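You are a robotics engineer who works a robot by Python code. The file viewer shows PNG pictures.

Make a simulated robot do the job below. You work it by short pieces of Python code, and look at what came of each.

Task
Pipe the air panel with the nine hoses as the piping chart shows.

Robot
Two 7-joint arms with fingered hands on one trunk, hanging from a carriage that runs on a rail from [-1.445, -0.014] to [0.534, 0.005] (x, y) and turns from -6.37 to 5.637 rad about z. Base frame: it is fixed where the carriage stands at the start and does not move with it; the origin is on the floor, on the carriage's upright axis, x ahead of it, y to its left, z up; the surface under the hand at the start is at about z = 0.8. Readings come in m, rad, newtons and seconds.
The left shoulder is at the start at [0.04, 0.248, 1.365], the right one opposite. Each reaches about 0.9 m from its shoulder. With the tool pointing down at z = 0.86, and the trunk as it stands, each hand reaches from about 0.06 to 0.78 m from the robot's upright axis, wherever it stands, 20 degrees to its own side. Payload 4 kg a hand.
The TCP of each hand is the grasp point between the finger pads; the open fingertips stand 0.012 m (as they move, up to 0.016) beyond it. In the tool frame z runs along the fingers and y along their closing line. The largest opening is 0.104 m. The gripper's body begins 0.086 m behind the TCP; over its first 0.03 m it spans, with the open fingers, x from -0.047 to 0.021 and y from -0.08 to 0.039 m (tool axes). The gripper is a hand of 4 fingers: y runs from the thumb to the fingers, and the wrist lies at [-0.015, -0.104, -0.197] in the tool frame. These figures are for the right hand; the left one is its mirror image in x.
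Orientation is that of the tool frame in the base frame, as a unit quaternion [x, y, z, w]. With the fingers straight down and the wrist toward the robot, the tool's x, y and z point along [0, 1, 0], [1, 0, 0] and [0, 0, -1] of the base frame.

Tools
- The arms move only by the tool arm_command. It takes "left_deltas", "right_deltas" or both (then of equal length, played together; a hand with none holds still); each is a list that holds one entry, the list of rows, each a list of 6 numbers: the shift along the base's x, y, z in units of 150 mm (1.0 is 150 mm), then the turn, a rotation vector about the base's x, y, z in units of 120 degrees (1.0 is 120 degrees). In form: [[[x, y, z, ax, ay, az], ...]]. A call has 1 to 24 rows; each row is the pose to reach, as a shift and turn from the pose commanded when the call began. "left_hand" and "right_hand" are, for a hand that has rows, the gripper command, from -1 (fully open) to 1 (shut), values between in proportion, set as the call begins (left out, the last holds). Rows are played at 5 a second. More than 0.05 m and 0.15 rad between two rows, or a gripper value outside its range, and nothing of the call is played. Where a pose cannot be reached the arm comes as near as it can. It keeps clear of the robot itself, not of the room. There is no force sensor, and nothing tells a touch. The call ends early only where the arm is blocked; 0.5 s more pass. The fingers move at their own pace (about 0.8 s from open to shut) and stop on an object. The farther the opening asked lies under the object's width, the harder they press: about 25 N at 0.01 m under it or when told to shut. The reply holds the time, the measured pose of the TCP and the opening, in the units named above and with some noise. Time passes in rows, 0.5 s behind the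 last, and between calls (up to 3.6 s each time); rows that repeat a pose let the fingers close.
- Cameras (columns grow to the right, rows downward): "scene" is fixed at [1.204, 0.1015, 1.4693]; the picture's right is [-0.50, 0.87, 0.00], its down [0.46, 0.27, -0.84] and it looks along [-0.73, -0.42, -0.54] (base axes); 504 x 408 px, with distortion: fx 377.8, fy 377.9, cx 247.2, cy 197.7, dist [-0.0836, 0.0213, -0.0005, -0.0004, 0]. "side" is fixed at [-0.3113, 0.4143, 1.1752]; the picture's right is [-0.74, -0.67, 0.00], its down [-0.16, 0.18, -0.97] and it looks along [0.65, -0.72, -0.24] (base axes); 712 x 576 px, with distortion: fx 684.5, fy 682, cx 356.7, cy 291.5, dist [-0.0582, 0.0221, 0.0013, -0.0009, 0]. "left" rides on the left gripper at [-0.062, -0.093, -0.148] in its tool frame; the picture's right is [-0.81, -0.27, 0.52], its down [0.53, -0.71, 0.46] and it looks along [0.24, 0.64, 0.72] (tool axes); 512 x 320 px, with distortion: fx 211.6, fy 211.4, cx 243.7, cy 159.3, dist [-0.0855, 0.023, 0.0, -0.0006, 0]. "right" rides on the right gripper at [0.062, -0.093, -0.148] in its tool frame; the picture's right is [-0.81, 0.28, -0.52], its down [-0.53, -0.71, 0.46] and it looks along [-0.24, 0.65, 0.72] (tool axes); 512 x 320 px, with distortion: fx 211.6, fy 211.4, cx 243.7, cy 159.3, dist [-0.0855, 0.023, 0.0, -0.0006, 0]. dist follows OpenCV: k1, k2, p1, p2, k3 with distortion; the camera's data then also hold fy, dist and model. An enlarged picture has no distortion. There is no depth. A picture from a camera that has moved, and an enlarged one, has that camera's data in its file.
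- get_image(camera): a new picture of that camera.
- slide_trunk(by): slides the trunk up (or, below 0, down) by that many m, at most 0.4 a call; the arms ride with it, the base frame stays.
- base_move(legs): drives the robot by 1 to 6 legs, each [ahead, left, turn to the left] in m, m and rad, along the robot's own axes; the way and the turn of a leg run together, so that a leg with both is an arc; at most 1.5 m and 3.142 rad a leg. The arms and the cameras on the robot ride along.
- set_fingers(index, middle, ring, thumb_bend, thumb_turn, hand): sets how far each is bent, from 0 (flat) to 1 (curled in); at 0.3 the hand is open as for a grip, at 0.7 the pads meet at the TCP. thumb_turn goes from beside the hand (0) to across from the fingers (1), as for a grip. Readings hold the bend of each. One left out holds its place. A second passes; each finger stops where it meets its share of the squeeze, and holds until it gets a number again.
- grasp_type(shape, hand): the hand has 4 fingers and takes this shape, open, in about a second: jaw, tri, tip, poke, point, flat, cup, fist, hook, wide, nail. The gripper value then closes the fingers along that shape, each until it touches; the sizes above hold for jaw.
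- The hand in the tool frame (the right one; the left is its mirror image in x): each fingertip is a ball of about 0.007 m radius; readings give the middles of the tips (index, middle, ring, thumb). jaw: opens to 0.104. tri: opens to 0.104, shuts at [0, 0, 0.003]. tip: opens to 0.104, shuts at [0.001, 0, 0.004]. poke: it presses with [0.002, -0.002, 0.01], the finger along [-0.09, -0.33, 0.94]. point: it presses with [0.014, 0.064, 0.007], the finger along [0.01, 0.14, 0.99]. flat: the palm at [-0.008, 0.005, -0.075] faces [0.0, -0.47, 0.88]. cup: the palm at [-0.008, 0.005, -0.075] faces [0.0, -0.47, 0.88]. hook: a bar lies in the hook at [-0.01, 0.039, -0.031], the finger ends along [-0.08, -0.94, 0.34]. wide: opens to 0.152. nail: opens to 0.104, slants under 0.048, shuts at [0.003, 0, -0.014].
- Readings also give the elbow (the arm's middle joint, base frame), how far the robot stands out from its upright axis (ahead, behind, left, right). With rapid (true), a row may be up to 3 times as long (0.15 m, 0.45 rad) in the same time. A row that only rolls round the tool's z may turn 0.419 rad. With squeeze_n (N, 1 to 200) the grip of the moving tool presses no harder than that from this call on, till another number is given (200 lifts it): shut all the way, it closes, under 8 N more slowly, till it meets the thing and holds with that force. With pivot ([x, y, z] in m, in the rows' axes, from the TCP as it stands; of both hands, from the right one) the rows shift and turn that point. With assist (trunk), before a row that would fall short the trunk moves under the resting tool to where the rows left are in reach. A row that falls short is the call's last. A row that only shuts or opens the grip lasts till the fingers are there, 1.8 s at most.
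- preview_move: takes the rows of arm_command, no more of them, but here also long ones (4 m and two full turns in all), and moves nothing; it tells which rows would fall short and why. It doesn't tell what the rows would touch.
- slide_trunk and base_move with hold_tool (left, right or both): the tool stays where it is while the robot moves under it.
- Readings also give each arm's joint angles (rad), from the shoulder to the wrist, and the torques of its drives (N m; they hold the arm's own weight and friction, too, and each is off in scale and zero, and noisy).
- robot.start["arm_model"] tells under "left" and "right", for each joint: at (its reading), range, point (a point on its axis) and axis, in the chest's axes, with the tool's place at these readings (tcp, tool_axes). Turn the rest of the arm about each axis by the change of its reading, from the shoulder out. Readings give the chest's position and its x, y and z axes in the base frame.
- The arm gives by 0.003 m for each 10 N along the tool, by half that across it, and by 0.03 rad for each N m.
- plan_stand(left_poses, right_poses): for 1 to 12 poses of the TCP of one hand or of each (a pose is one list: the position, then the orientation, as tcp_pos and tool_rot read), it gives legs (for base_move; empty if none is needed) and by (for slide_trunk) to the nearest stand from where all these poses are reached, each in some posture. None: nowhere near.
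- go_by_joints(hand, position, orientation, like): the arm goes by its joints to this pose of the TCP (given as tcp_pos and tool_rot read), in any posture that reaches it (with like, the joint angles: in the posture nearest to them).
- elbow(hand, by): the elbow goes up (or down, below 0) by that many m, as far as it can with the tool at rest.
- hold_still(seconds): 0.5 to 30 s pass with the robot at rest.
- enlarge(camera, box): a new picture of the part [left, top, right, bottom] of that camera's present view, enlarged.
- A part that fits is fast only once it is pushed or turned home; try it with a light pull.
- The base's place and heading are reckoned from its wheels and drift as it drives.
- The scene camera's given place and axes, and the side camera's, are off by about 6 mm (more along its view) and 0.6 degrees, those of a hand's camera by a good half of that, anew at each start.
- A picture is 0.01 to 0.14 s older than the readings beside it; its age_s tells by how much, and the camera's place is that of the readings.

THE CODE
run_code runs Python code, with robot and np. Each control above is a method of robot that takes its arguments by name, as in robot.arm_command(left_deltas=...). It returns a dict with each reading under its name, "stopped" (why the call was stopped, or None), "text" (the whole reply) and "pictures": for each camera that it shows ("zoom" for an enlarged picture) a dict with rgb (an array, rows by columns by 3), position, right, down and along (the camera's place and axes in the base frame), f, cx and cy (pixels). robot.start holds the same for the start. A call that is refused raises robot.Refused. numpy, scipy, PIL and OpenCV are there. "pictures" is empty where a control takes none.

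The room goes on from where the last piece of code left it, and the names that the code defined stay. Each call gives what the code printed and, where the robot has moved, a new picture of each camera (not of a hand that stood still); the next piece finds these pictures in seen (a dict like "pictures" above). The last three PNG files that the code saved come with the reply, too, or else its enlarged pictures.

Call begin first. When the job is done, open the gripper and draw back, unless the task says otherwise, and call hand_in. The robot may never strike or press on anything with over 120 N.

Request:
begin()

```text
The code runs in /workdir/runs/start0.
time: 0.0
left_tcp_pos: [0.5226, -0.0044, 1.0588]
left_tool_rot: [0.707, 0.707, 0.0, 0.0]
left_opening: 0.1036
left_shape: jaw
left_bend: [0.3, 0.3, 0.3, 0.3, 0.97]
left_fingertips: [[-0.0059, 0.0583, 0.0031], [0.0109, 0.0592, 0.0043], [0.0276, 0.0593, -0.0002], [-0.0003, -0.0589, 0.0016]]
left_joint angles: [0.494, 0.052, -0.73, 1.836, -0.063, -1.689, 0.721]
left_joint torques: [12.9, -4.95, 3.42, 7.15, -0.42, 0.57, 0.06]
left_elbow: [0.2145, 0.2464, 1.0902]
right_tcp_pos: [0.4384, -0.4617, 1.1406]
right_tool_rot: [0.707, 0.707, -0.001, 0.0]
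right_opening: 0.1034
right_shape: jaw
right_bend: [0.3, 0.3, 0.3, 0.3, 0.97]
right_fingertips: [[0.0061, 0.0579, 0.0029], [-0.0105, 0.0597, 0.0048], [-0.0282, 0.059, -0.0005], [-0.0007, -0.0591, 0.0019]]
right_joint angles: [-0.126, 2.445, -0.515, 2.162, 1.429, -0.058, 0.874]
right_joint torques: [8.15, 9.93, 4.22, -3.97, 0.03, 0.42, -0.03]
right_elbow: [0.0964, -0.4697, 1.5991]
trunk travel left (down, up): [-0.487, 0.276]
robot x, y, heading: [-0.0005, 0.0018, -0.0]
stands out: [0.599, 0.094, 0.32, 0.549]
chest position: [0.0003, -0.0002, 1.3636]
chest axes: [[1.0, 0.0, 0.0], [0.0, 1.0, 0.0], [0.0, 0.0, 1.0]]
at 0 s; pictures: scene, right, left, side
```

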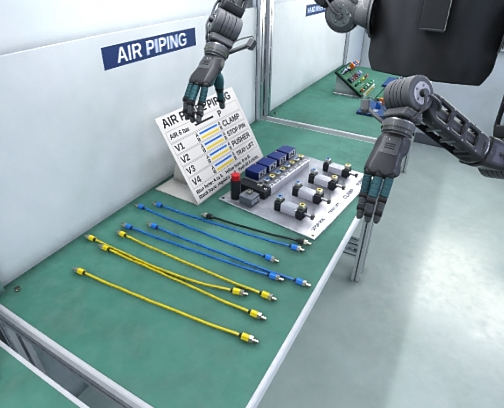

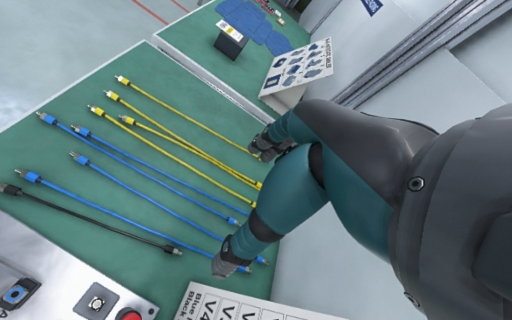

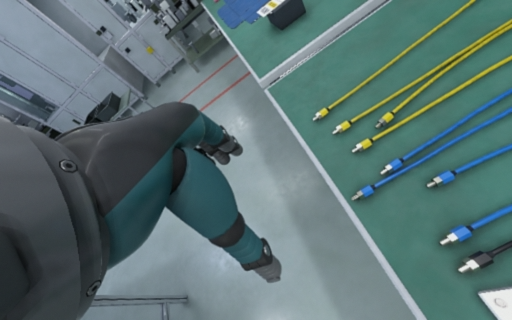

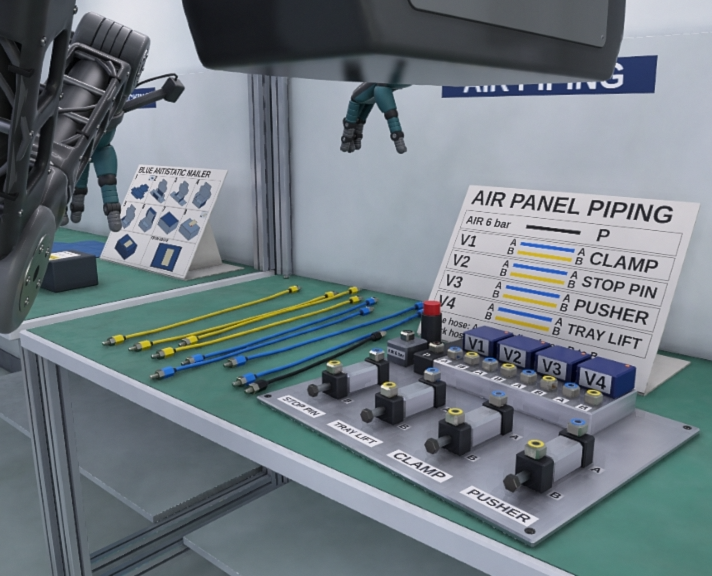

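```python
import numpy as np, cv2
from PIL import Image
print(robot.start.keys())
print(robot.start['arm_model'])
for k,v in robot.start['pictures'].items():
    print(k,{a:b for a,b in v.items() if a!='rgb'})
r=robot.enlarge(camera='scene',box=[150,80,290,210])
print(r['text'])
Image.fromarray(r['pictures']['zoom']['rgb']).save('a.png')
print({a:b for a,b in r['pictures']['zoom'].items() if a!='rgb'}, r['pictures']['zoom']['rgb'].shape)
r=robot.enlarge(camera='scene',box=[220,135,370,255])
Image.fromarray(r['pictures']['zoom']['rgb']).save('b.png')
r=robot.enlarge(camera='side',box=[290,290,660,550])
Image.fromarray(r['pictures']['zoom']['rgb']).save('c.png')
```

```text
dict_keys(['stopped', 'text', 'time', 'left_tcp_pos', 'left_tool_rot', 'left_opening', 'left_shape', 'left_bend', 'left_fingertips', 'left_joint angles', 'left_joint torques', 'left_elbow', 'right_tcp_pos', 'right_tool_rot', 'right_opening', 'right_shape', 'right_bend', 'right_fingertips', 'right_joint angles', 'right_joint torques', 'right_elbow', 'trunk travel left (down, up)', 'robot x, y, heading', 'stands out', 'chest position', 'chest axes', 'pictures', 'arm_model'])
{'left': {'at': [0.49393, 0.05236, -0.72867, 1.83696, -0.06283, -1.68861, 0.72082], 'range': [[-1.15192, 2.96706], [-0.40143, 2.56563], [-2.56563, 2.56563], [0.03491, 2.51327], [-2.86234, 2.86234], [-2.00713, 2.00713], [-3.00197, 3.00197]], 'point': [[0.04, 0.1765, 0.0], [0.04, 0.2483, 0.0], [0.0861, 0.2534, -0.0856], [0.2143, 0.2448, -0.2754], [0.2929, 0.1672, -0.2378], [0.4184, 0.0106, -0.108], [0.4515, 0.0106, -0.1519]], 'axis': [[0.0, -1.0, 0.0], [0.8805, 0.0, 0.474], [-0.4734, -0.0523, 0.8793], [-0.5679, -0.745, -0.35], [-0.5252, 0.6554, -0.5428], [-0.527, -0.7513, -0.3973], [-0.6018, -0.0002, 0.7987]], 'slides': [False, False,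 False, False, False, False, False], 'tcp': [0.5229, -0.0044, -0.3053], 'tool_axes': [[-0.0002, 1.0, 0.0001], [1.0, 0.0002, 0.0], [0.0, 0.0001, -1.0]]}, 'right': {'at': [-0.12584, 2.44521, -0.5147, 2.16194, 1.4289, -0.05672, 0.87441], 'range': [[-1.15192, 2.96706], [-0.40143, 2.56563], [-2.56563, 2.56563], [0.03491, 2.51327], [-2.86234, 2.86234], [-2.00713, 2.00713], [-3.00197, 3.00197]], 'point': [[0.04, -0.1765, 0.0], [0.04, -0.2483, 0.0], [0.0494, -0.3107, 0.0741], [0.0966, -0.468, 0.234], [0.1841, -0.4859, 0.159], [0.3348, -0.4754, -0.0262], [0.3679, -0.4754, -0.0701]], 'axis': [[0.0, -1.0, 0.0], [-0.9921, 0.0, 0.1255], [0.0963, -0.6414, 0.7611], [0.5584, 0.6678, 0.4922], [0.6305, 0.044, -0.775], [0.6127, -0.6411, 0.4621], [0.6024, 0.0004, -0.7982]], 'slides': [False, False, False, False, False, False, False], 'tcp': [0.4394, -0.4603, -0.2234], 'tool_axes': [[-0.0006, 1.0, 0.0001], [1.0, 0.0006, 0.0007], [0.0007, 0.0001, -1.0]]}}
scene {'position': array([1.204 , 0.1015, 1.4693]), 'right': array([-0.4992,  0.8665,  0.    ]), 'down': array([ 0.4638,  0.2673, -0.8446]), 'along': array([-0.7319, -0.4217, -0.5353]), 'f': 377.8, 'cx': 247.2, 'cy': 197.7, 'fy': 377.9, 'dist': array([-0.0836,  0.0213, -0.0005, -0.0004,  0.    ]), 'model': 'radial', 'age_s': 0.045}
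right {'position': array([ 0.3467, -0.3989,  1.2878]), 'right': array([ 0.2746, -0.8103,  0.5177]), 'down': array([-0.7134, -0.5327, -0.4552]), 'along': array([ 0.6446, -0.2444, -0.7244]), 'f': 211.6, 'cx': 243.7, 'cy': 159.3, 'fy': 211.4, 'dist': array([-0.0855,  0.023 ,  0.    , -0.0006,  0.    ]), 'model': 'radial', 'age_s': 0.028}
left {'position': array([ 0.4293, -0.0669,  1.2068]), 'right': array([-0.2744, -0.8111, -0.5166]), 'down': array([-0.7146,  0.5314, -0.4549]), 'along': array([ 0.6435,  0.2443, -0.7254]), 'f': 211.6, 'cx': 243.7, 'cy': 159.3, 'fy': 211.4, 'dist': array([-0.0855,  0.023 ,  0.    , -0.0006,  0.    ]), 'model': 'radial', 'age_s': 0.047}
side {'position': array([-0.3113,  0.4143,  1.1752]), 'right': array([-0.7401, -0.6725,  0.    ]), 'down': array([-0.1596,  0.1756, -0.9714]), 'along': array([ 0.6533, -0.7189, -0.2373]), 'f': 684.5, 'cx': 356.7, 'cy': 291.5, 'fy': 682.0, 'dist': array([-0.0582,  0.0221,  0.0013, -0.0009,  0.    ]), 'model': 'radial', 'age_s': 0.05}
3.10 times; it has an f, cx and cy of its own
{'position': array([1.204 , 0.1015, 1.4693]), 'right': array([-0.4992,  0.8665,  0.    ]), 'down': array([ 0.4638,  0.2673, -0.8446]), 'along': array([-0.7319, -0.4217, -0.5353]), 'f': 1172.5, 'cx': 337.6, 'cy': 369.8, 'age_s': 0.045} (408, 504, 3)
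at 0 s; pictures: a.png, b.png, c.png
```

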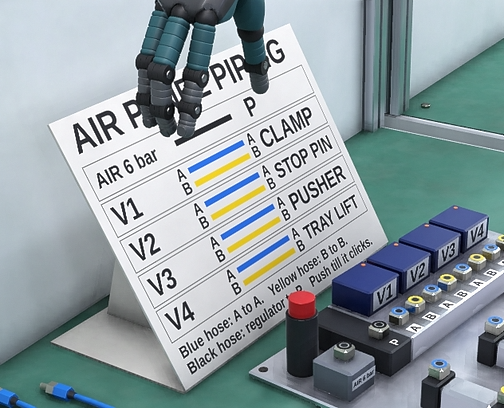

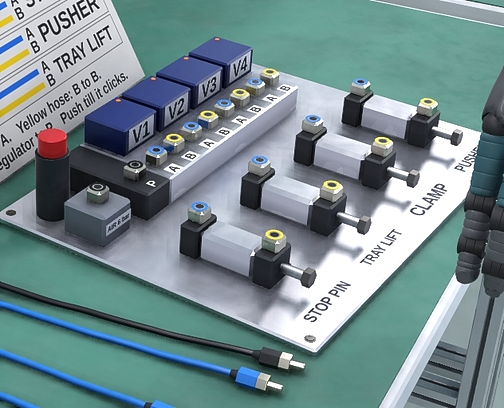

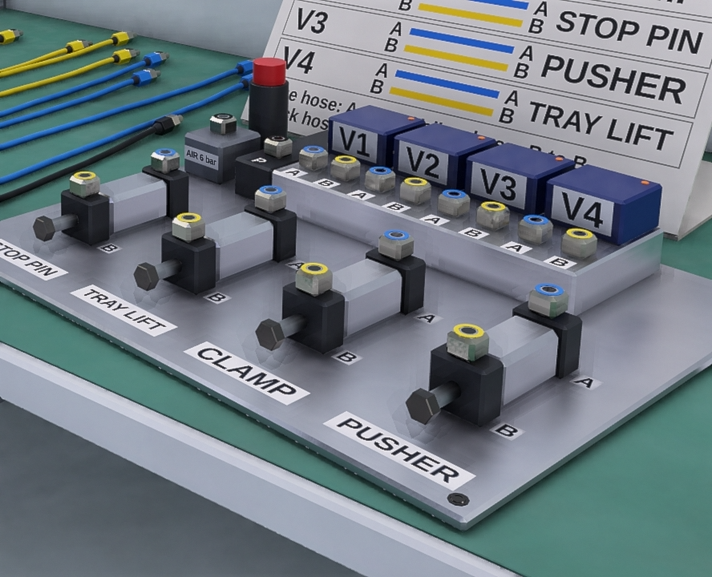

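```python
def zoom(cam,box,name=None,scale=1):
    r=robot.enlarge(camera=cam,box=[float(b) for b in box])
    p=r['pictures']['zoom']
    if name:
        im=Image.fromarray(p['rgb'])
        if scale!=1: im=im.resize((int(im.width*scale),int(im.height*scale)),Image.LANCZOS)
        im.save(name)
    return p
z1=zoom('scene',[60,190,330,360],'a.png',2)
z2=zoom('left',[400,190,512,290],'b.png',2)
z3=zoom('scene',[160,165,240,215],'c.png',2)
```

```text
at 0 s; pictures: a.png, b.png, c.png
```

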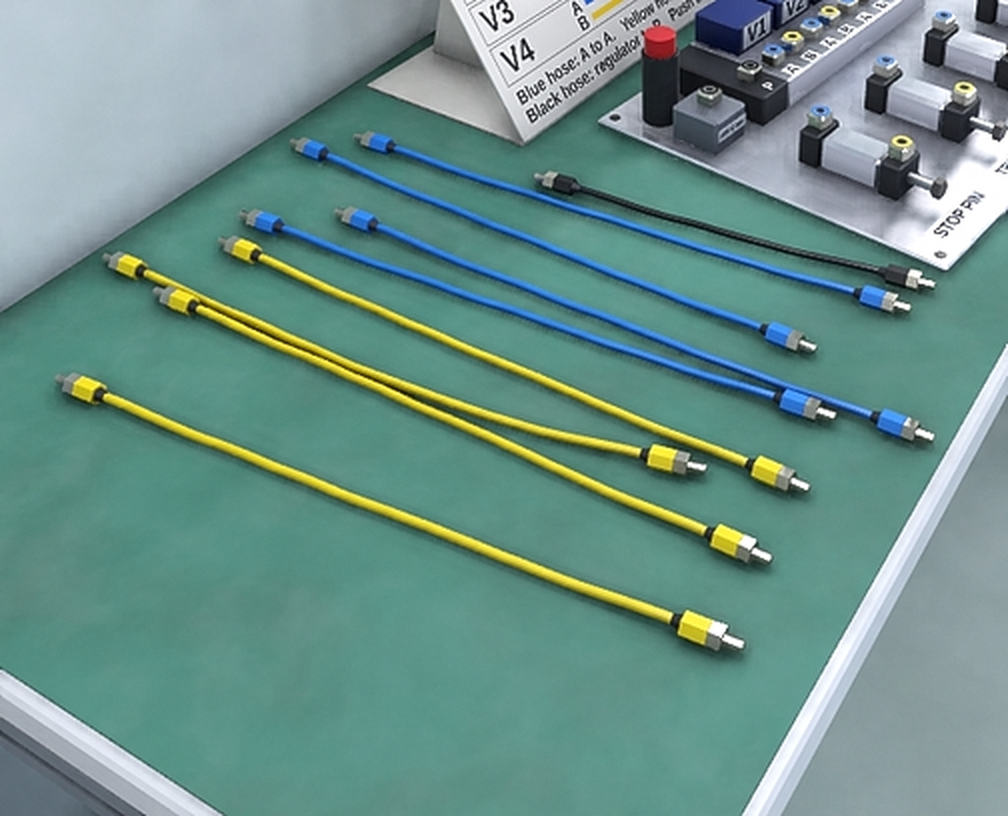

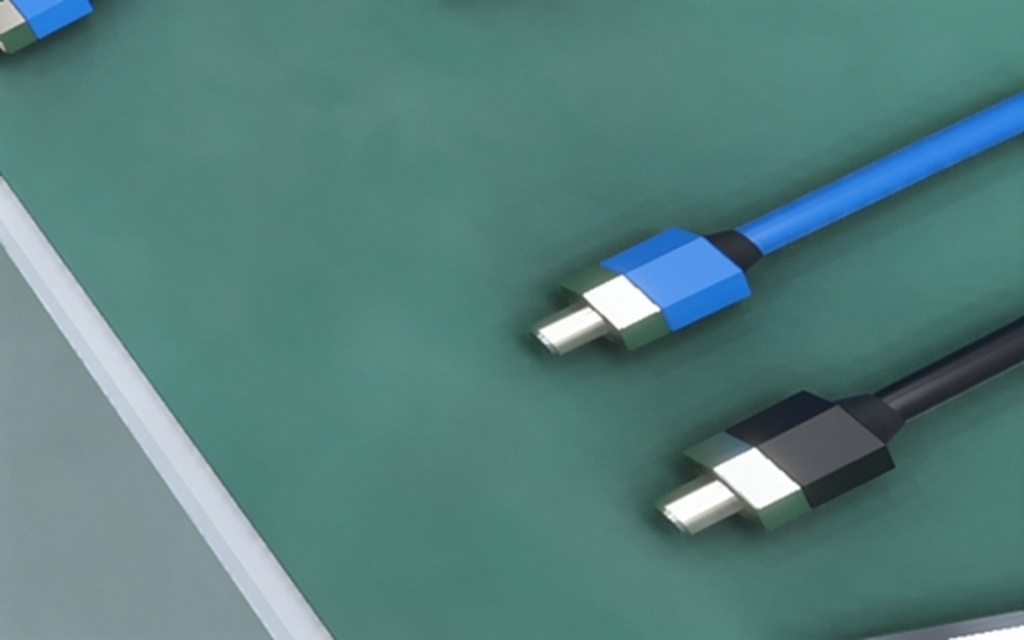

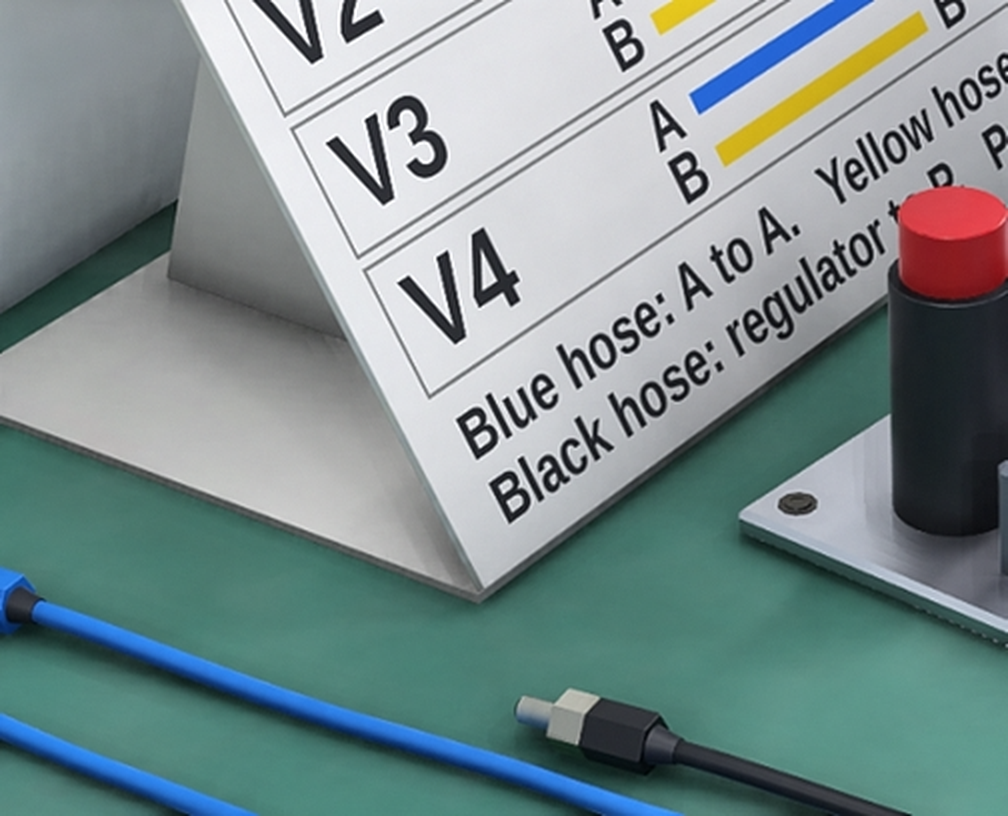

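```python
from scipy.spatial.transform import Rotation as Rot
np.set_printoptions(precision=4,suppress=True,linewidth=160)
def ray(p,u,v):
    f=p['f']; fy=p.get('fy',f)
    if 'dist' in p and p['dist'] is not None:
        K=np.array([[f,0,p['cx']],[0,fy,p['cy']],[0,0,1.]])
        x,y=cv2.undistortPointsIter(np.array([[[u,v]]],float),K,np.array(p['dist'],float),None,None,(3,50,1e-9))[0,0]
    else:
        x=(u-p['cx'])/f; y=(v-p['cy'])/fy
    d=x*np.array(p['right'])+y*np.array(p['down'])+np.array(p['along'])
    return np.array(p['position'],float),d/np.linalg.norm(d)
def onz(p,u,v,z):
    o,d=ray(p,u,v); return o+d*(z-o[2])/d[2]
def proj(p,X):
    X=np.atleast_2d(X)-np.array(p['position'])
    c=np.stack([X@p['right'],X@p['down'],X@p['along']],1)
    x=c[:,0]/c[:,2]; y=c[:,1]/c[:,2]
    if 'dist' in p and p['dist'] is not None:
        k1,k2,p1,p2,k3=p['dist']; r2=x*x+y*y; g=1+k1*r2+k2*r2*r2+k3*r2**3
        x,y=x*g+2*p1*x*y+p2*(r2+2*x*x), y*g+p1*(r2+2*y*y)+2*p2*x*y
    return np.stack([x*p['f']+p['cx'],y*p.get('fy',p['f'])+p['cy']],1).squeeze()
def tri(rays):
    A=np.zeros((3,3));b=np.zeros(3)
    for o,d in rays:
        M=np.eye(3)-np.outer(d,d);A+=M;b+=M@o
    X=np.linalg.solve(A,b)
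    return X,[float(np.linalg.norm(np.cross(X-o,d))) for o,d in rays]
zs=zoom('scene',[220,135,370,255]); zd=zoom('side',[290,290,660,550])
pts={'AIR':((99,189),(223,118)),'P':((134,166),(278,140)),'1A':((155,151),(312,150)),'1B':((174,139),(345,160)),'2A':((191,128),(379,171)),'2B':((208,116),(415,182)),'3A':((224,105),(453,195)),'3B':((239,94),(493,207)),'4A':((255,84),(535,220)),'4B':((269,74),(579,234)),
'SA':((199,208),(165,154)),'SB':((274,237),(83,177)),'TA':((258,162),(269,191)),'TB':((330,186),(188,218)),'CA':((313,120),(396,236)),'CB':((381,143),(314,270)),'PA':((360,82),(548,289)),'PB':((427,102),(468,331)),'red':((51,136),(269,62))}
P0={}
for k,(a,b) in pts.items():
    X,e=tri([ray(zs,*a),ray(zd,*b)]);P0[k]=X;print(k,X,np.round(e,4))
ends={'K':((536,178),(935,285)),'B1':((355,138),(910,308)),'B2':((292,143),(816,348)),'B3':((335,212),(935,437)),'B4':((240,215),(836,415)),'Y1':((220,242),(809,487)),'Y2':((104,258),(707,467)),'Y3':((153,291),(773,558)),'Y4':((56,379),(745,645))}
for k,(a,b) in ends.items():
    A=onz(z1,a[0]/2,a[1]/2,0.808);B=onz(z1,b[0]/2,b[1]/2,0.808);print(k,A,B,np.linalg.norm(A-B))
```

```text
AIR [ 0.3217 -0.3986  0.8561] [0.0024 0.0024]
P [ 0.2616 -0.3932  0.8519] [0.0019 0.0019]
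1A [ 0.226  -0.3886  0.8526] [0.002 0.002]
1B [ 0.1934 -0.3841  0.8526] [0.0027 0.0027]
2A [ 0.1617 -0.3805  0.8518] [0.0031 0.0031]
2B [ 0.1294 -0.3765  0.8521] [0.0032 0.0032]
3A [ 0.0971 -0.373   0.8514] [0.0031 0.0031]
3B [ 0.0653 -0.3699  0.8514] [0.0033 0.0033]
4A [ 0.0331 -0.3653  0.8513] [0.0039 0.0039]
4B [ 0.0014 -0.3621  0.851 ] [0.0039 0.0039]
SA [ 0.3026 -0.3031  0.8537] [0.0017 0.0017]
SB [ 0.3134 -0.224   0.8536] [0.0016 0.0016]
TA [ 0.1957 -0.2908  0.8532] [0.0022 0.0022]
TB [ 0.205  -0.2127  0.8537] [0.0018 0.0018]
CA [ 0.0855 -0.2769  0.8533] [0.0029 0.0029]
CB [ 0.096  -0.1998  0.8521] [0.0026 0.0026]
PA [-0.0227 -0.2645  0.8538] [0.003 0.003]
PB [-0.0133 -0.1864  0.8531] [0.0027 0.0027]
red [ 0.3161 -0.454   0.8946] [0.0019 0.0019]
K [ 0.4519 -0.4932  0.808 ] [ 0.4165 -0.1484  0.808 ] 0.3466492109035015
B1 [ 0.4813 -0.6678  0.808 ] [ 0.4507 -0.1544  0.808 ] 0.5142991822573484
B2 [ 0.515  -0.7102  0.808 ] [ 0.5249 -0.1956  0.808 ] 0.514739555438402
B3 [ 0.573  -0.6066  0.808 ] [ 0.5639 -0.0895  0.808 ] 0.5171400105089656
B4 [ 0.6146 -0.6706  0.808 ] [ 0.5782 -0.1548  0.808 ] 0.5170759249794578
Y1 [ 0.6484 -0.6575  0.808 ] [ 0.6443 -0.1425  0.808 ] 0.5150627872545164
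Y2 [ 0.708  -0.7203  0.808 ] [ 0.6619 -0.2068  0.808 ] 0.5155138879523844
Y3 [ 0.7169 -0.6556  0.808 ] [ 0.7052 -0.1366  0.808 ] 0.5191977159463955
Y4 [ 0.8168 -0.6386  0.808 ] [ 0.7668 -0.1223  0.808 ] 0.5187215424507581
at 0 s; pictures: 008_zoom.png, 009_zoom.png
```

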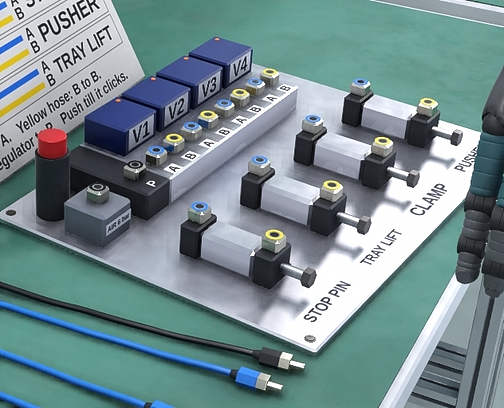

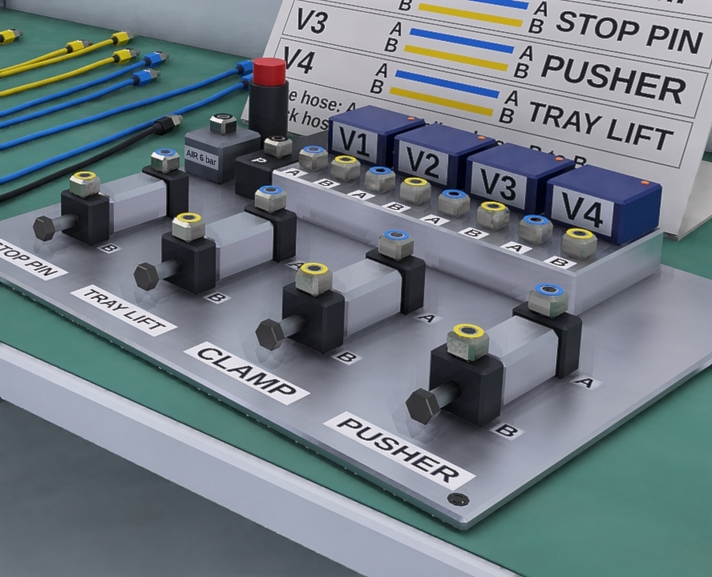

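```python
import time,datetime
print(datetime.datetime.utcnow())
S=dict(robot.start)
def upd(r):
    global S
    for k,v in r.items():
        if k not in('pictures',): S[k]=v
    return r
r=upd(robot.grasp_type(shape='tip',hand='left'));print(r['text'])
for g in [0.0,0.5,0.7,1.0]:
    r=upd(robot.arm_command(left_deltas=[[[0]*6]*3],left_hand=g));print(g,r['left_opening'],r['left_bend'],r['left_fingertips'])
r=upd(robot.arm_command(left_deltas=[[[0]*6]*3],left_hand=0.66))
print(r['text'])
p=r['pictures']['scene']
c=proj(p,np.array(r['left_tcp_pos'])+[0,0,0.06]);print(c)
zoom('scene',[c[0]-60,c[1]-55,c[0]+60,c[1]+55],'a.png',2)
c=proj(r['pictures']['side'],np.array(r['left_tcp_pos'])+[0,0,0.06]);print(c)
zoom('side',[c[0]-90,c[1]-80,c[0]+90,c[1]+80],'b.png',1)
```

```text
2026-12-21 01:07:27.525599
time: 0.9
left_tcp_pos: [0.5225, -0.0044, 1.0588]
left_tool_rot: [0.707, 0.707, 0.0, 0.0]
left_opening: 0.1033
left_shape: tip
left_bend: [0.31, 0.9, 0.92, 0.3, 0.97]
left_fingertips: [[-0.0012, 0.0578, 0.003], [0.0094, -0.0037, -0.0426], [0.0253, -0.0071, -0.0501], [-0.0003, -0.0589, 0.0016]]
left_joint angles: [0.494, 0.052, -0.73, 1.838, -0.063, -1.689, 0.721]
left_joint torques: [12.7, -5.1, 3.9, 7.02, -0.39, 0.57, 0.09]
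left_elbow: [0.2145, 0.2464, 1.0902]
right_tcp_pos: [0.4384, -0.4617, 1.1406]
right_tool_rot: [0.707, 0.707, -0.001, 0.0]
right_opening: 0.1034
right_shape: jaw
right_bend: [0.3, 0.3, 0.3, 0.3, 0.97]
right_fingertips: [[0.0061, 0.0579, 0.0029], [-0.0105, 0.0597, 0.0048], [-0.0282, 0.059, -0.0005], [-0.0007, -0.0591, 0.0019]]
right_joint angles: [-0.126, 2.445, -0.515, 2.162, 1.429, -0.056, 0.874]
right_joint torques: [8.15, 9.82, 4.23, -4.12, -0.06, 0.43, -0.07]
right_elbow: [0.0964, -0.4697, 1.5991]
trunk travel left (down, up): [-0.487, 0.276]
robot x, y, heading: [-0.0005, 0.0018, -0.0]
stands out: [0.59, 0.094, 0.32, 0.549]
chest position: [0.0003, -0.0002, 1.3636]
chest axes: [[1.0, 0.0, 0.0], [0.0, 1.0, 0.0], [0.0, 0.0, 1.0]]
0.0 0.049 [0.49, 0.93, 0.95, 0.52, 1.0] [[-0.0008, 0.0326, 0.0044], [0.0094, -0.0039, -0.0466], [0.025, -0.0074, -0.0559], [-0.0003, -0.0334, 0.0028]]
0.5 0.0245 [0.6, 0.93, 0.95, 0.61, 1.0] [[-0.0009, 0.0191, 0.0041], [0.0094, -0.0039, -0.0466], [0.0258, -0.0073, -0.0556], [0.0002, -0.0216, 0.0026]]
0.7 0.0164 [0.64, 0.93, 0.95, 0.64, 1.0] [[0.0003, 0.0156, 0.0042], [0.0094, -0.0039, -0.0466], [0.025, -0.0068, -0.0547], [-0.0001, -0.0159, 0.0031]]
1.0 0.0003 [0.7, 0.96, 0.99, 0.7, 1.0] [[-0.0013, 0.0016, 0.0034], [0.0093, -0.0036, -0.0523], [0.0247, -0.0071, -0.0599], [0.004, -0.0031, 0.0028]]
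time: 8.2
left_tcp_pos: [0.5226, -0.0044, 1.0588]
left_tool_rot: [0.707, 0.707, 0.0, 0.0]
left_opening: 0.0165
left_shape: tip
left_bend: [0.63, 0.93, 0.95, 0.63, 1.0]
left_fingertips: [[0.0002, 0.016, 0.0031], [0.0098, -0.0036, -0.0475], [0.0249, -0.0071, -0.0559], [-0.0002, -0.0168, 0.0032]]
left_joint angles: [0.494, 0.052, -0.73, 1.836, -0.063, -1.689, 0.721]
left_joint torques: [13.02, -5.26, 4.03, 7.43, -0.4, 0.47, 0.1]
left_elbow: [0.2145, 0.2464, 1.0902]
right_tcp_pos: [0.4384, -0.4617, 1.1406]
right_tool_rot: [0.707, 0.707, -0.001, 0.0]
right_opening: 0.1034
right_shape: jaw
right_bend: [0.3, 0.3, 0.3, 0.3, 0.97]
right_fingertips: [[0.0061, 0.0579, 0.0029], [-0.0105, 0.0597, 0.0048], [-0.0282, 0.059, -0.0005], [-0.0007, -0.0591, 0.0019]]
right_joint angles: [-0.126, 2.445, -0.515, 2.162, 1.429, -0.058, 0.874]
right_joint torques: [8.64, 9.79, 4.15, -4.36, -0.02, 0.45, -0.11]
right_elbow: [0.0964, -0.4697, 1.5991]
left joints allow a turn about the tool's z of: [3.84, -0.698]
trunk travel left (down, up): [-0.487, 0.276]
robot x, y, heading: [-0.0005, 0.0018, -0.0]
stands out: [0.565, 0.094, 0.32, 0.549]
chest position: [0.0003, -0.0002, 1.3636]
chest axes: [[1.0, 0.0, 0.0], [0.0, 1.0, 0.0], [0.0, 0.0, 1.0]]
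Traceback (most recent call last):
  File "code4", line 15, in <module>
    p=r['pictures']['scene']
      ~~~~~~~~~~~~~^^^^^^^^^
KeyError: 'scene'
at 8 s; pictures: scene, left, side
```

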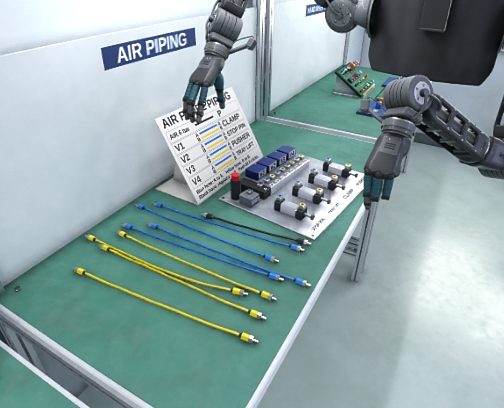

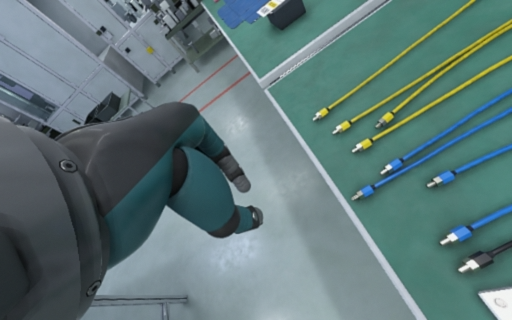

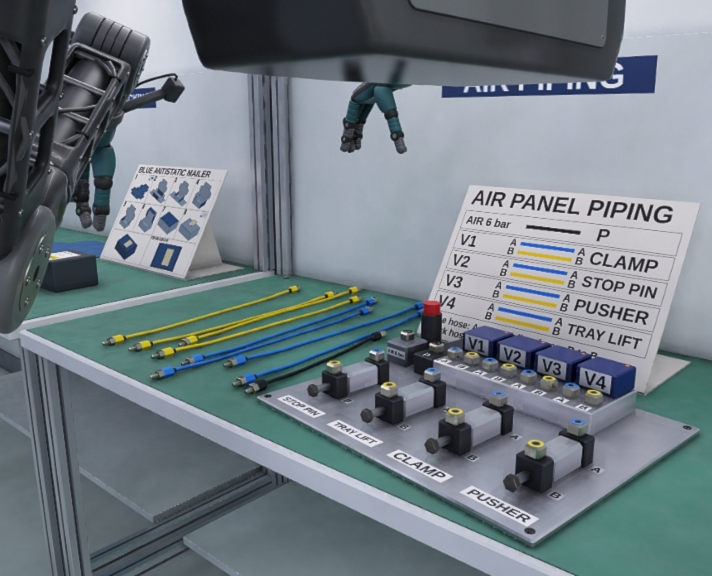

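```python
print(r['pictures'].keys())
SC={k:v for k,v in robot.start['pictures']['scene'].items() if k!='rgb'}
SD={k:v for k,v in robot.start['pictures']['side'].items() if k!='rgb'}
c=proj(SC,np.array(r['left_tcp_pos'])+[0,0,0.06]);print(c)
zoom('scene',[c[0]-50,c[1]-45,c[0]+50,c[1]+45],'a.png',2)
c=proj(SD,np.array(r['left_tcp_pos'])+[0,0,0.06]);print(c)
zoom('side',[c[0]-70,c[1]-70,c[0]+90,c[1]+70],'b.png',1)
zoom('left',[180,130,320,250],'c.png',2)
```

```text
dict_keys([])
[374.2849 172.9515]
[ 91.8161 172.3145]
at 8 s; pictures: a.png, b.png, c.png
```

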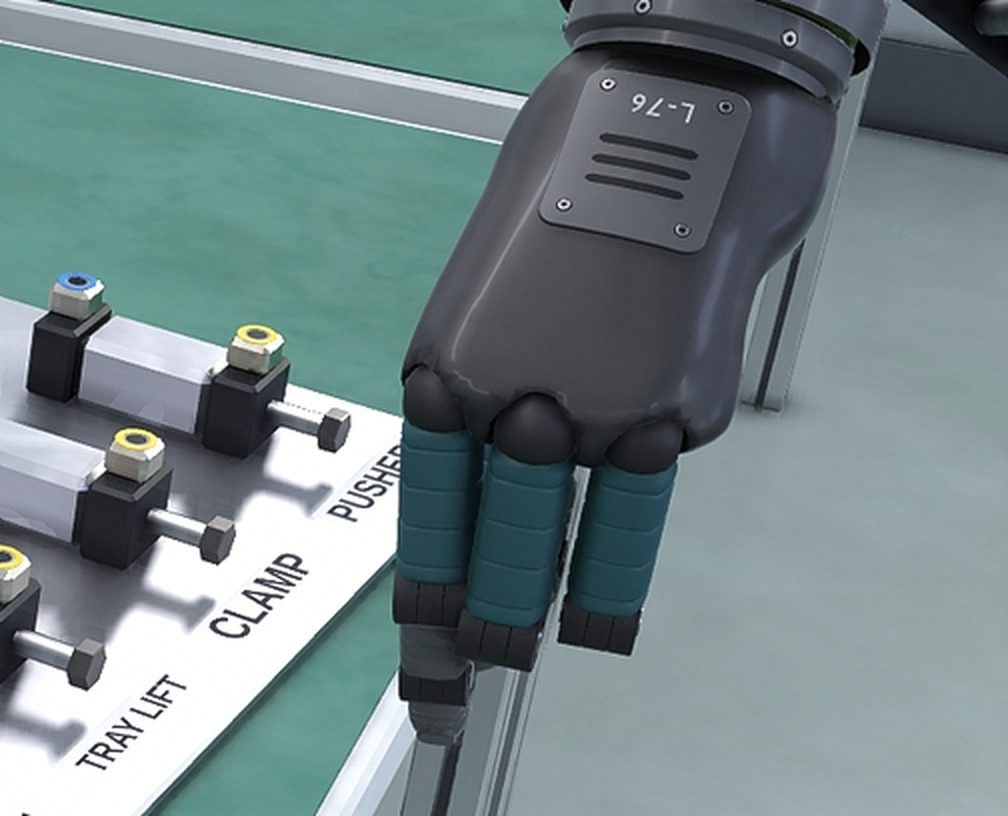

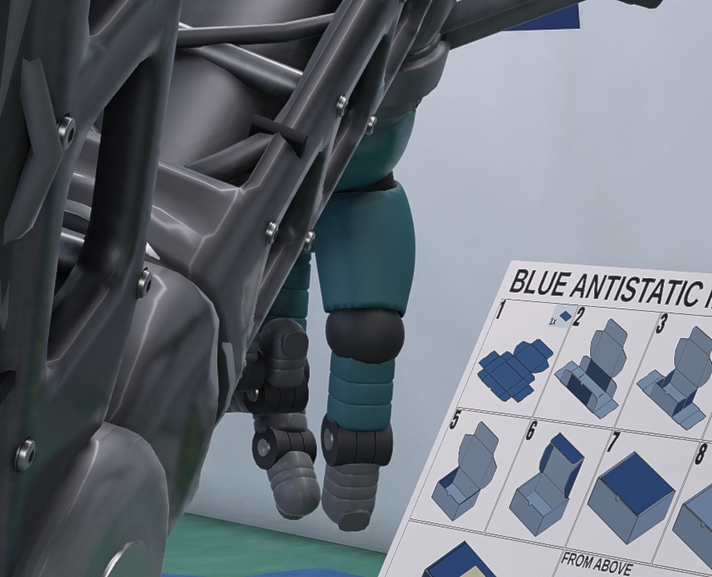

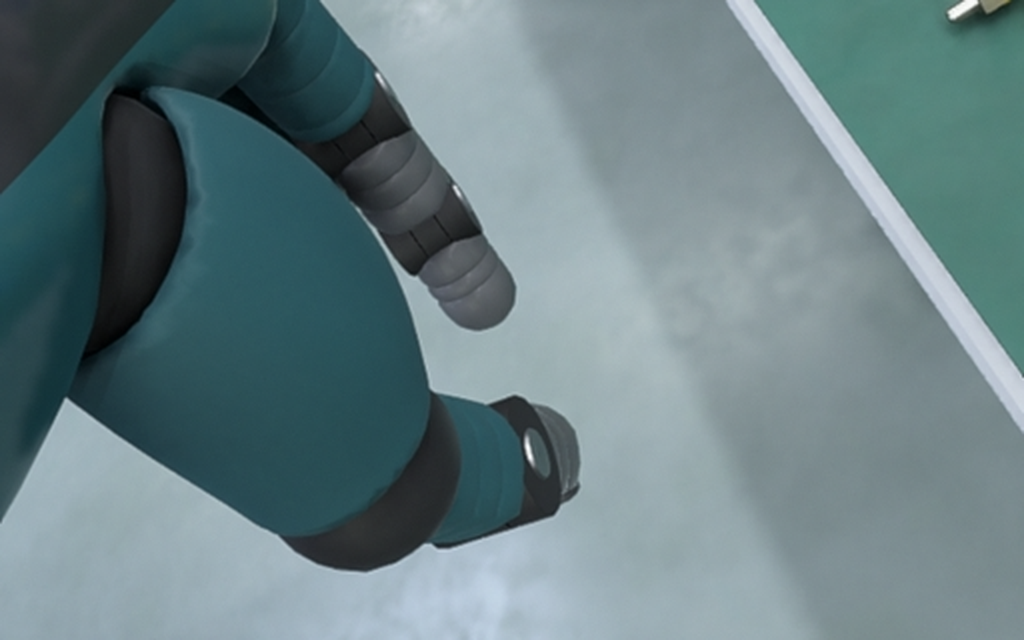

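```python
from scipy.spatial.transform import Slerp
from scipy.optimize import least_squares
def pose(h): return np.array(S[h+'_tcp_pos'],float),Rot.from_quat(S[h+'_tool_rot'])
print(S['left_tcp_pos'],S['left_tool_rot'],S['left_joint angles'])
CMD={h:pose(h) for h in('left','right')}
GR={'left':0.66,'right':-1}
def sync(h=None):
    for k in ([h] if h else ['left','right']): CMD[k]=pose(k)
def interp(a,b,step=0.03,rstep=0.12,n=None):
    dp=b[0]-a[0]; rv=(b[1]*a[1].inv()).as_rotvec()
    if n is None: n=max(1,int(np.ceil(np.linalg.norm(dp)/step-1e-9)),int(np.ceil(np.linalg.norm(rv)/rstep-1e-9)))
    return [(a[0]+dp*t,Rot.from_rotvec(rv*t)*a[1]) for t in np.arange(1,n+1)/n]
def rows(c,ps): return [[float(x) for x in np.r_[(p-c[0])/0.15,(R*c[1].inv()).as_rotvec()/np.radians(120)]] for p,R in ps]
def play(paths,grip=None,quiet=False,**kw):
    n=len(next(iter(paths.values())));i=0
    while i<n:
        a=dict(kw)
        for h,ps in paths.items():
            a[h+'_deltas']=[rows(CMD[h],ps[i:i+24])]
            if grip and h in grip and i==0: a[h+'_hand']=float(grip[h]);GR[h]=grip[h]
        r=upd(robot.arm_command(**a))
        bad=r['stopped']
        for h,ps in paths.items():
            CMD[h]=ps[min(i+24,n)-1]
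        if bad:
            print('STOPPED',bad); 
            for h in paths: sync(h)
            return False
        i+=24
    if not quiet:
        for h in paths:
            p,R=pose(h);print(h,'at',p,'err mm',np.round((p-CMD[h][0])*1e3,1),'deg',np.round(np.degrees((R*CMD[h][1].inv()).as_rotvec()),2),'open',S[h+'_opening'])
    return True
def move(tg,step=0.03,rstep=0.12,grip=None,hold=0,**kw):
    n=max(len(interp(CMD[h],t,step,rstep)) for h,t in tg.items())
    return play({h:interp(CMD[h],t,n=n)+[t]*hold for h,t in tg.items()},grip,**kw)
def shift(h,d,**kw): return move({h:(CMD[h][0]+np.array(d,float),CMD[h][1])},**kw)
AM=robot.start['arm_model']
def fk(h,q,full=False):
    m=AM[h];R=np.eye(3);t=np.zeros(3);P=[];A=[]
    for i in range(7):
        p=np.array(m['point'][i]);a=np.array(m['axis'][i]);a=a/np.linalg.norm(a)
        P.append(R@p+t);A.append(R@a)
        Ri=cv2.Rodrigues(a*(q[i]-m['at'][i]))[0]
        t=t+R@(p-Ri@p);R=R@Ri
    T=R@np.array(m['tcp'])+t;Rt=R@np.array(m['tool_axes']).T
    return (T,Rt,np.array(P),np.array(A)) if full else (T,Rt)
p,R=CMD['left']
move({'left':(p+[0.03,0,0.05],Rot.from_euler('z',-80,degrees=True)*R)})
print(S['text'])
T,Rt=fk('left',S['left_joint angles']);print(T+S['chest position'],Rot.from_matrix(Rt).as_quat())
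c=proj(SC,np.array(S['left_tcp_pos'])+[0,0,0.07]);print(c)
zh=zoom('scene',[c[0]-55,c[1]-50,c[0]+55,c[1]+50],'a.png',2)
```

```text
[0.5226, -0.0044, 1.0588] [0.707, 0.707, 0.0, 0.0] [0.494, 0.052, -0.73, 1.836, -0.063, -1.689, 0.721]
left at [ 0.5523 -0.0045  1.1094] err mm [-0.3 -0.1  0.6] deg [-0.01  0.11  0.1 ] open 0.0165
time: 11.0
left_tcp_pos: [0.5523, -0.0045, 1.1094]
left_tool_rot: [0.996, 0.088, -0.001, 0.0]
left_opening: 0.0165
left_shape: tip
left_bend: [0.63, 0.93, 0.95, 0.63, 1.0]
left_fingertips: [[0.0002, 0.016, 0.0031], [0.0098, -0.0036, -0.0475], [0.0249, -0.0071, -0.0559], [-0.0002, -0.0168, 0.0032]]
left_joint angles: [0.864, 0.253, -0.714, 1.515, 1.129, -1.48, -0.571]
left_joint torques: [17.25, -2.42, 6.95, 5.67, 0.5, 0.47, 0.17]
left_elbow: [0.2967, 0.3098, 1.1754]
right_tcp_pos: [0.4386, -0.4618, 1.1407]
right_tool_rot: [0.707, 0.707, 0.0, 0.001]
right_opening: 0.1034
right_shape: jaw
right_bend: [0.3, 0.3, 0.3, 0.3, 0.97]
right_fingertips: [[0.0061, 0.0579, 0.0029], [-0.0105, 0.0597, 0.0048], [-0.0282, 0.059, -0.0005], [-0.0007, -0.0591, 0.0019]]
right_joint angles: [-0.126, 2.443, -0.515, 2.162, 1.429, -0.058, 0.874]
right_joint torques: [7.92, 10.51, 4.37, -4.06, 0.08, 0.49, -0.07]
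right_elbow: [0.0963, -0.4677, 1.6009]
left joints allow a turn about the tool's z of: [1.745, -1.92]
trunk travel left (down, up): [-0.487, 0.276]
robot x, y, heading: [-0.0005, 0.0018, -0.0]
stands out: [0.61, 0.094, 0.388, 0.55]
chest position: [0.0004, -0.0002, 1.3636]
chest axes: [[1.0, 0.0, 0.0001], [0.0, 1.0, 0.0], [-0.0001, 0.0, 1.0]]
[ 0.5536 -0.0047  1.1086] [ 0.9962  0.087  -0.0001  0.0004]
[376.0594 150.3323]
at 11 s; pictures: scene, left, side, a.png
```

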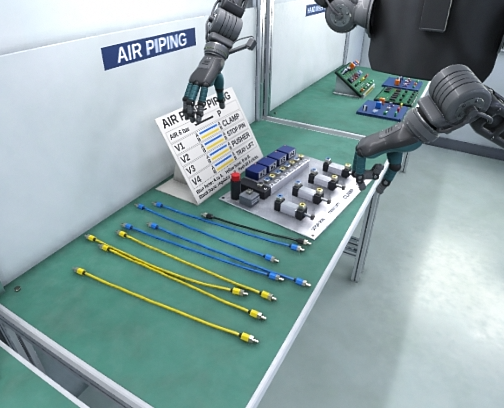

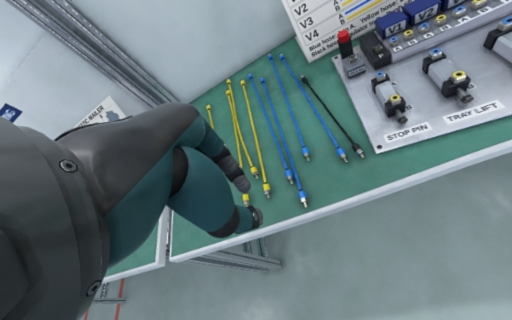

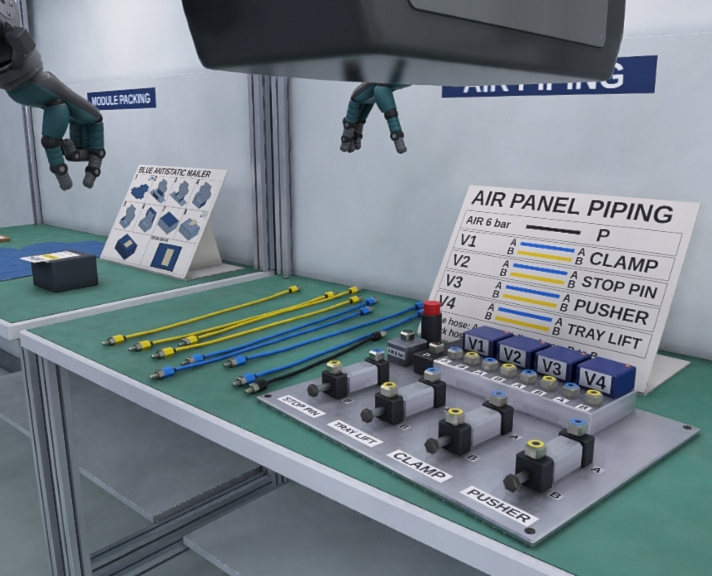

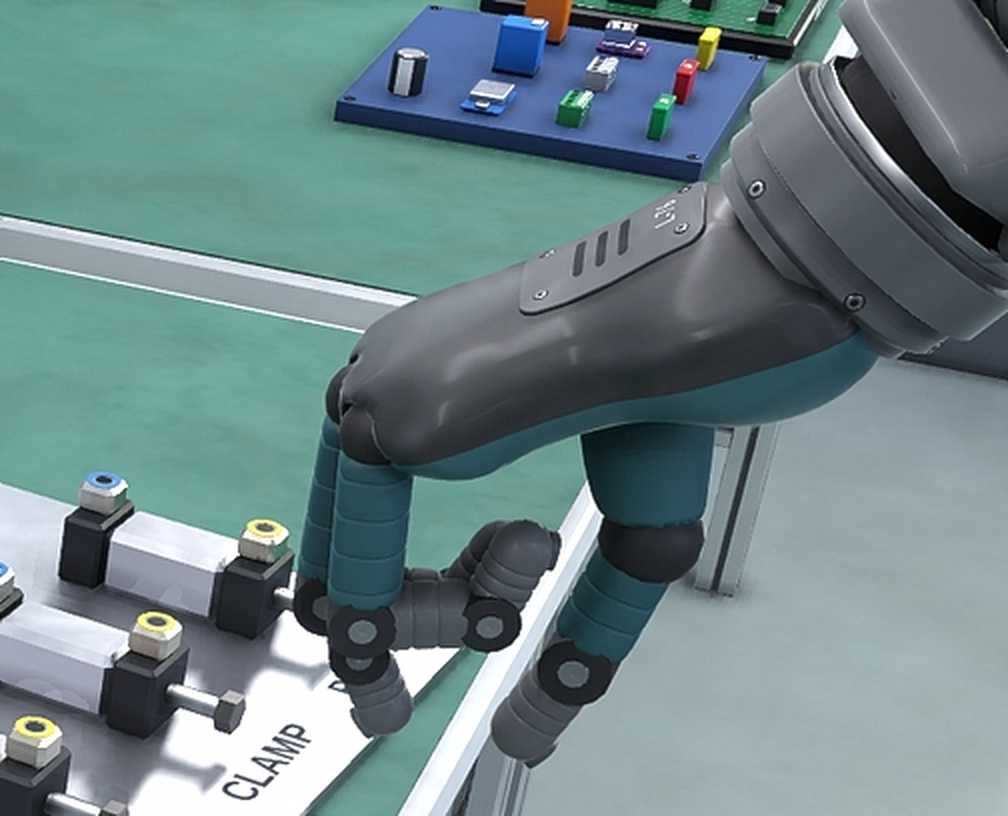

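```python
p,R=pose('left')
c=proj(SD,p+[0,0,0.06]);print(c)
zh2=zoom('side',[0,60,150,200],'a.png',1.5)
pr,Rr=pose('right')
c=proj(SC,pr+[0,0,0.1]);print(c)
zh3=zoom('scene',[170,0,290,125],'b.png',2)
def tool_on_x(z,u,v,x,h='left',sc=1):
    p,R=pose(h);o,d=ray(z,u/sc,v/sc);o=R.inv().apply(o-p);d=R.inv().apply(d);return o+d*(x-o[0])/d[0]
for n,u,v,x in [('ringPIP',362,630,0.038),('ringDIP',491,625,0.036),('ringMCP',372,430,0.034),('thumbIP',574,673,0.009),('thumbMCP',652,545,0),('thumbtip',523,730,0),('idxtip',385,708,0),('idxDIP',360,664,0.008),('midPIP',321,607,0.018),('flange',840,230,0.015)]:
    print(n,tool_on_x(zh,u,v,x,sc=2))
```

```text
[ 77.5574 131.727 ]
[204.0857  70.6129]
ringPIP [ 0.038   0.0193 -0.0307]
ringDIP [ 0.036  -0.0074 -0.036 ]
ringMCP [ 0.034   0.0249 -0.0773]
thumbIP [ 0.009  -0.0281 -0.0131]
thumbMCP [ 0.     -0.0387 -0.0436]
thumbtip [ 0.     -0.0203  0.009 ]
idxtip [0.     0.0114 0.0093]
idxDIP [ 0.008   0.0188 -0.0057]
midPIP [ 0.018   0.0295 -0.0243]
flange [ 0.015  -0.0588 -0.1274]
at 11 s; pictures: a.png, b.png
```

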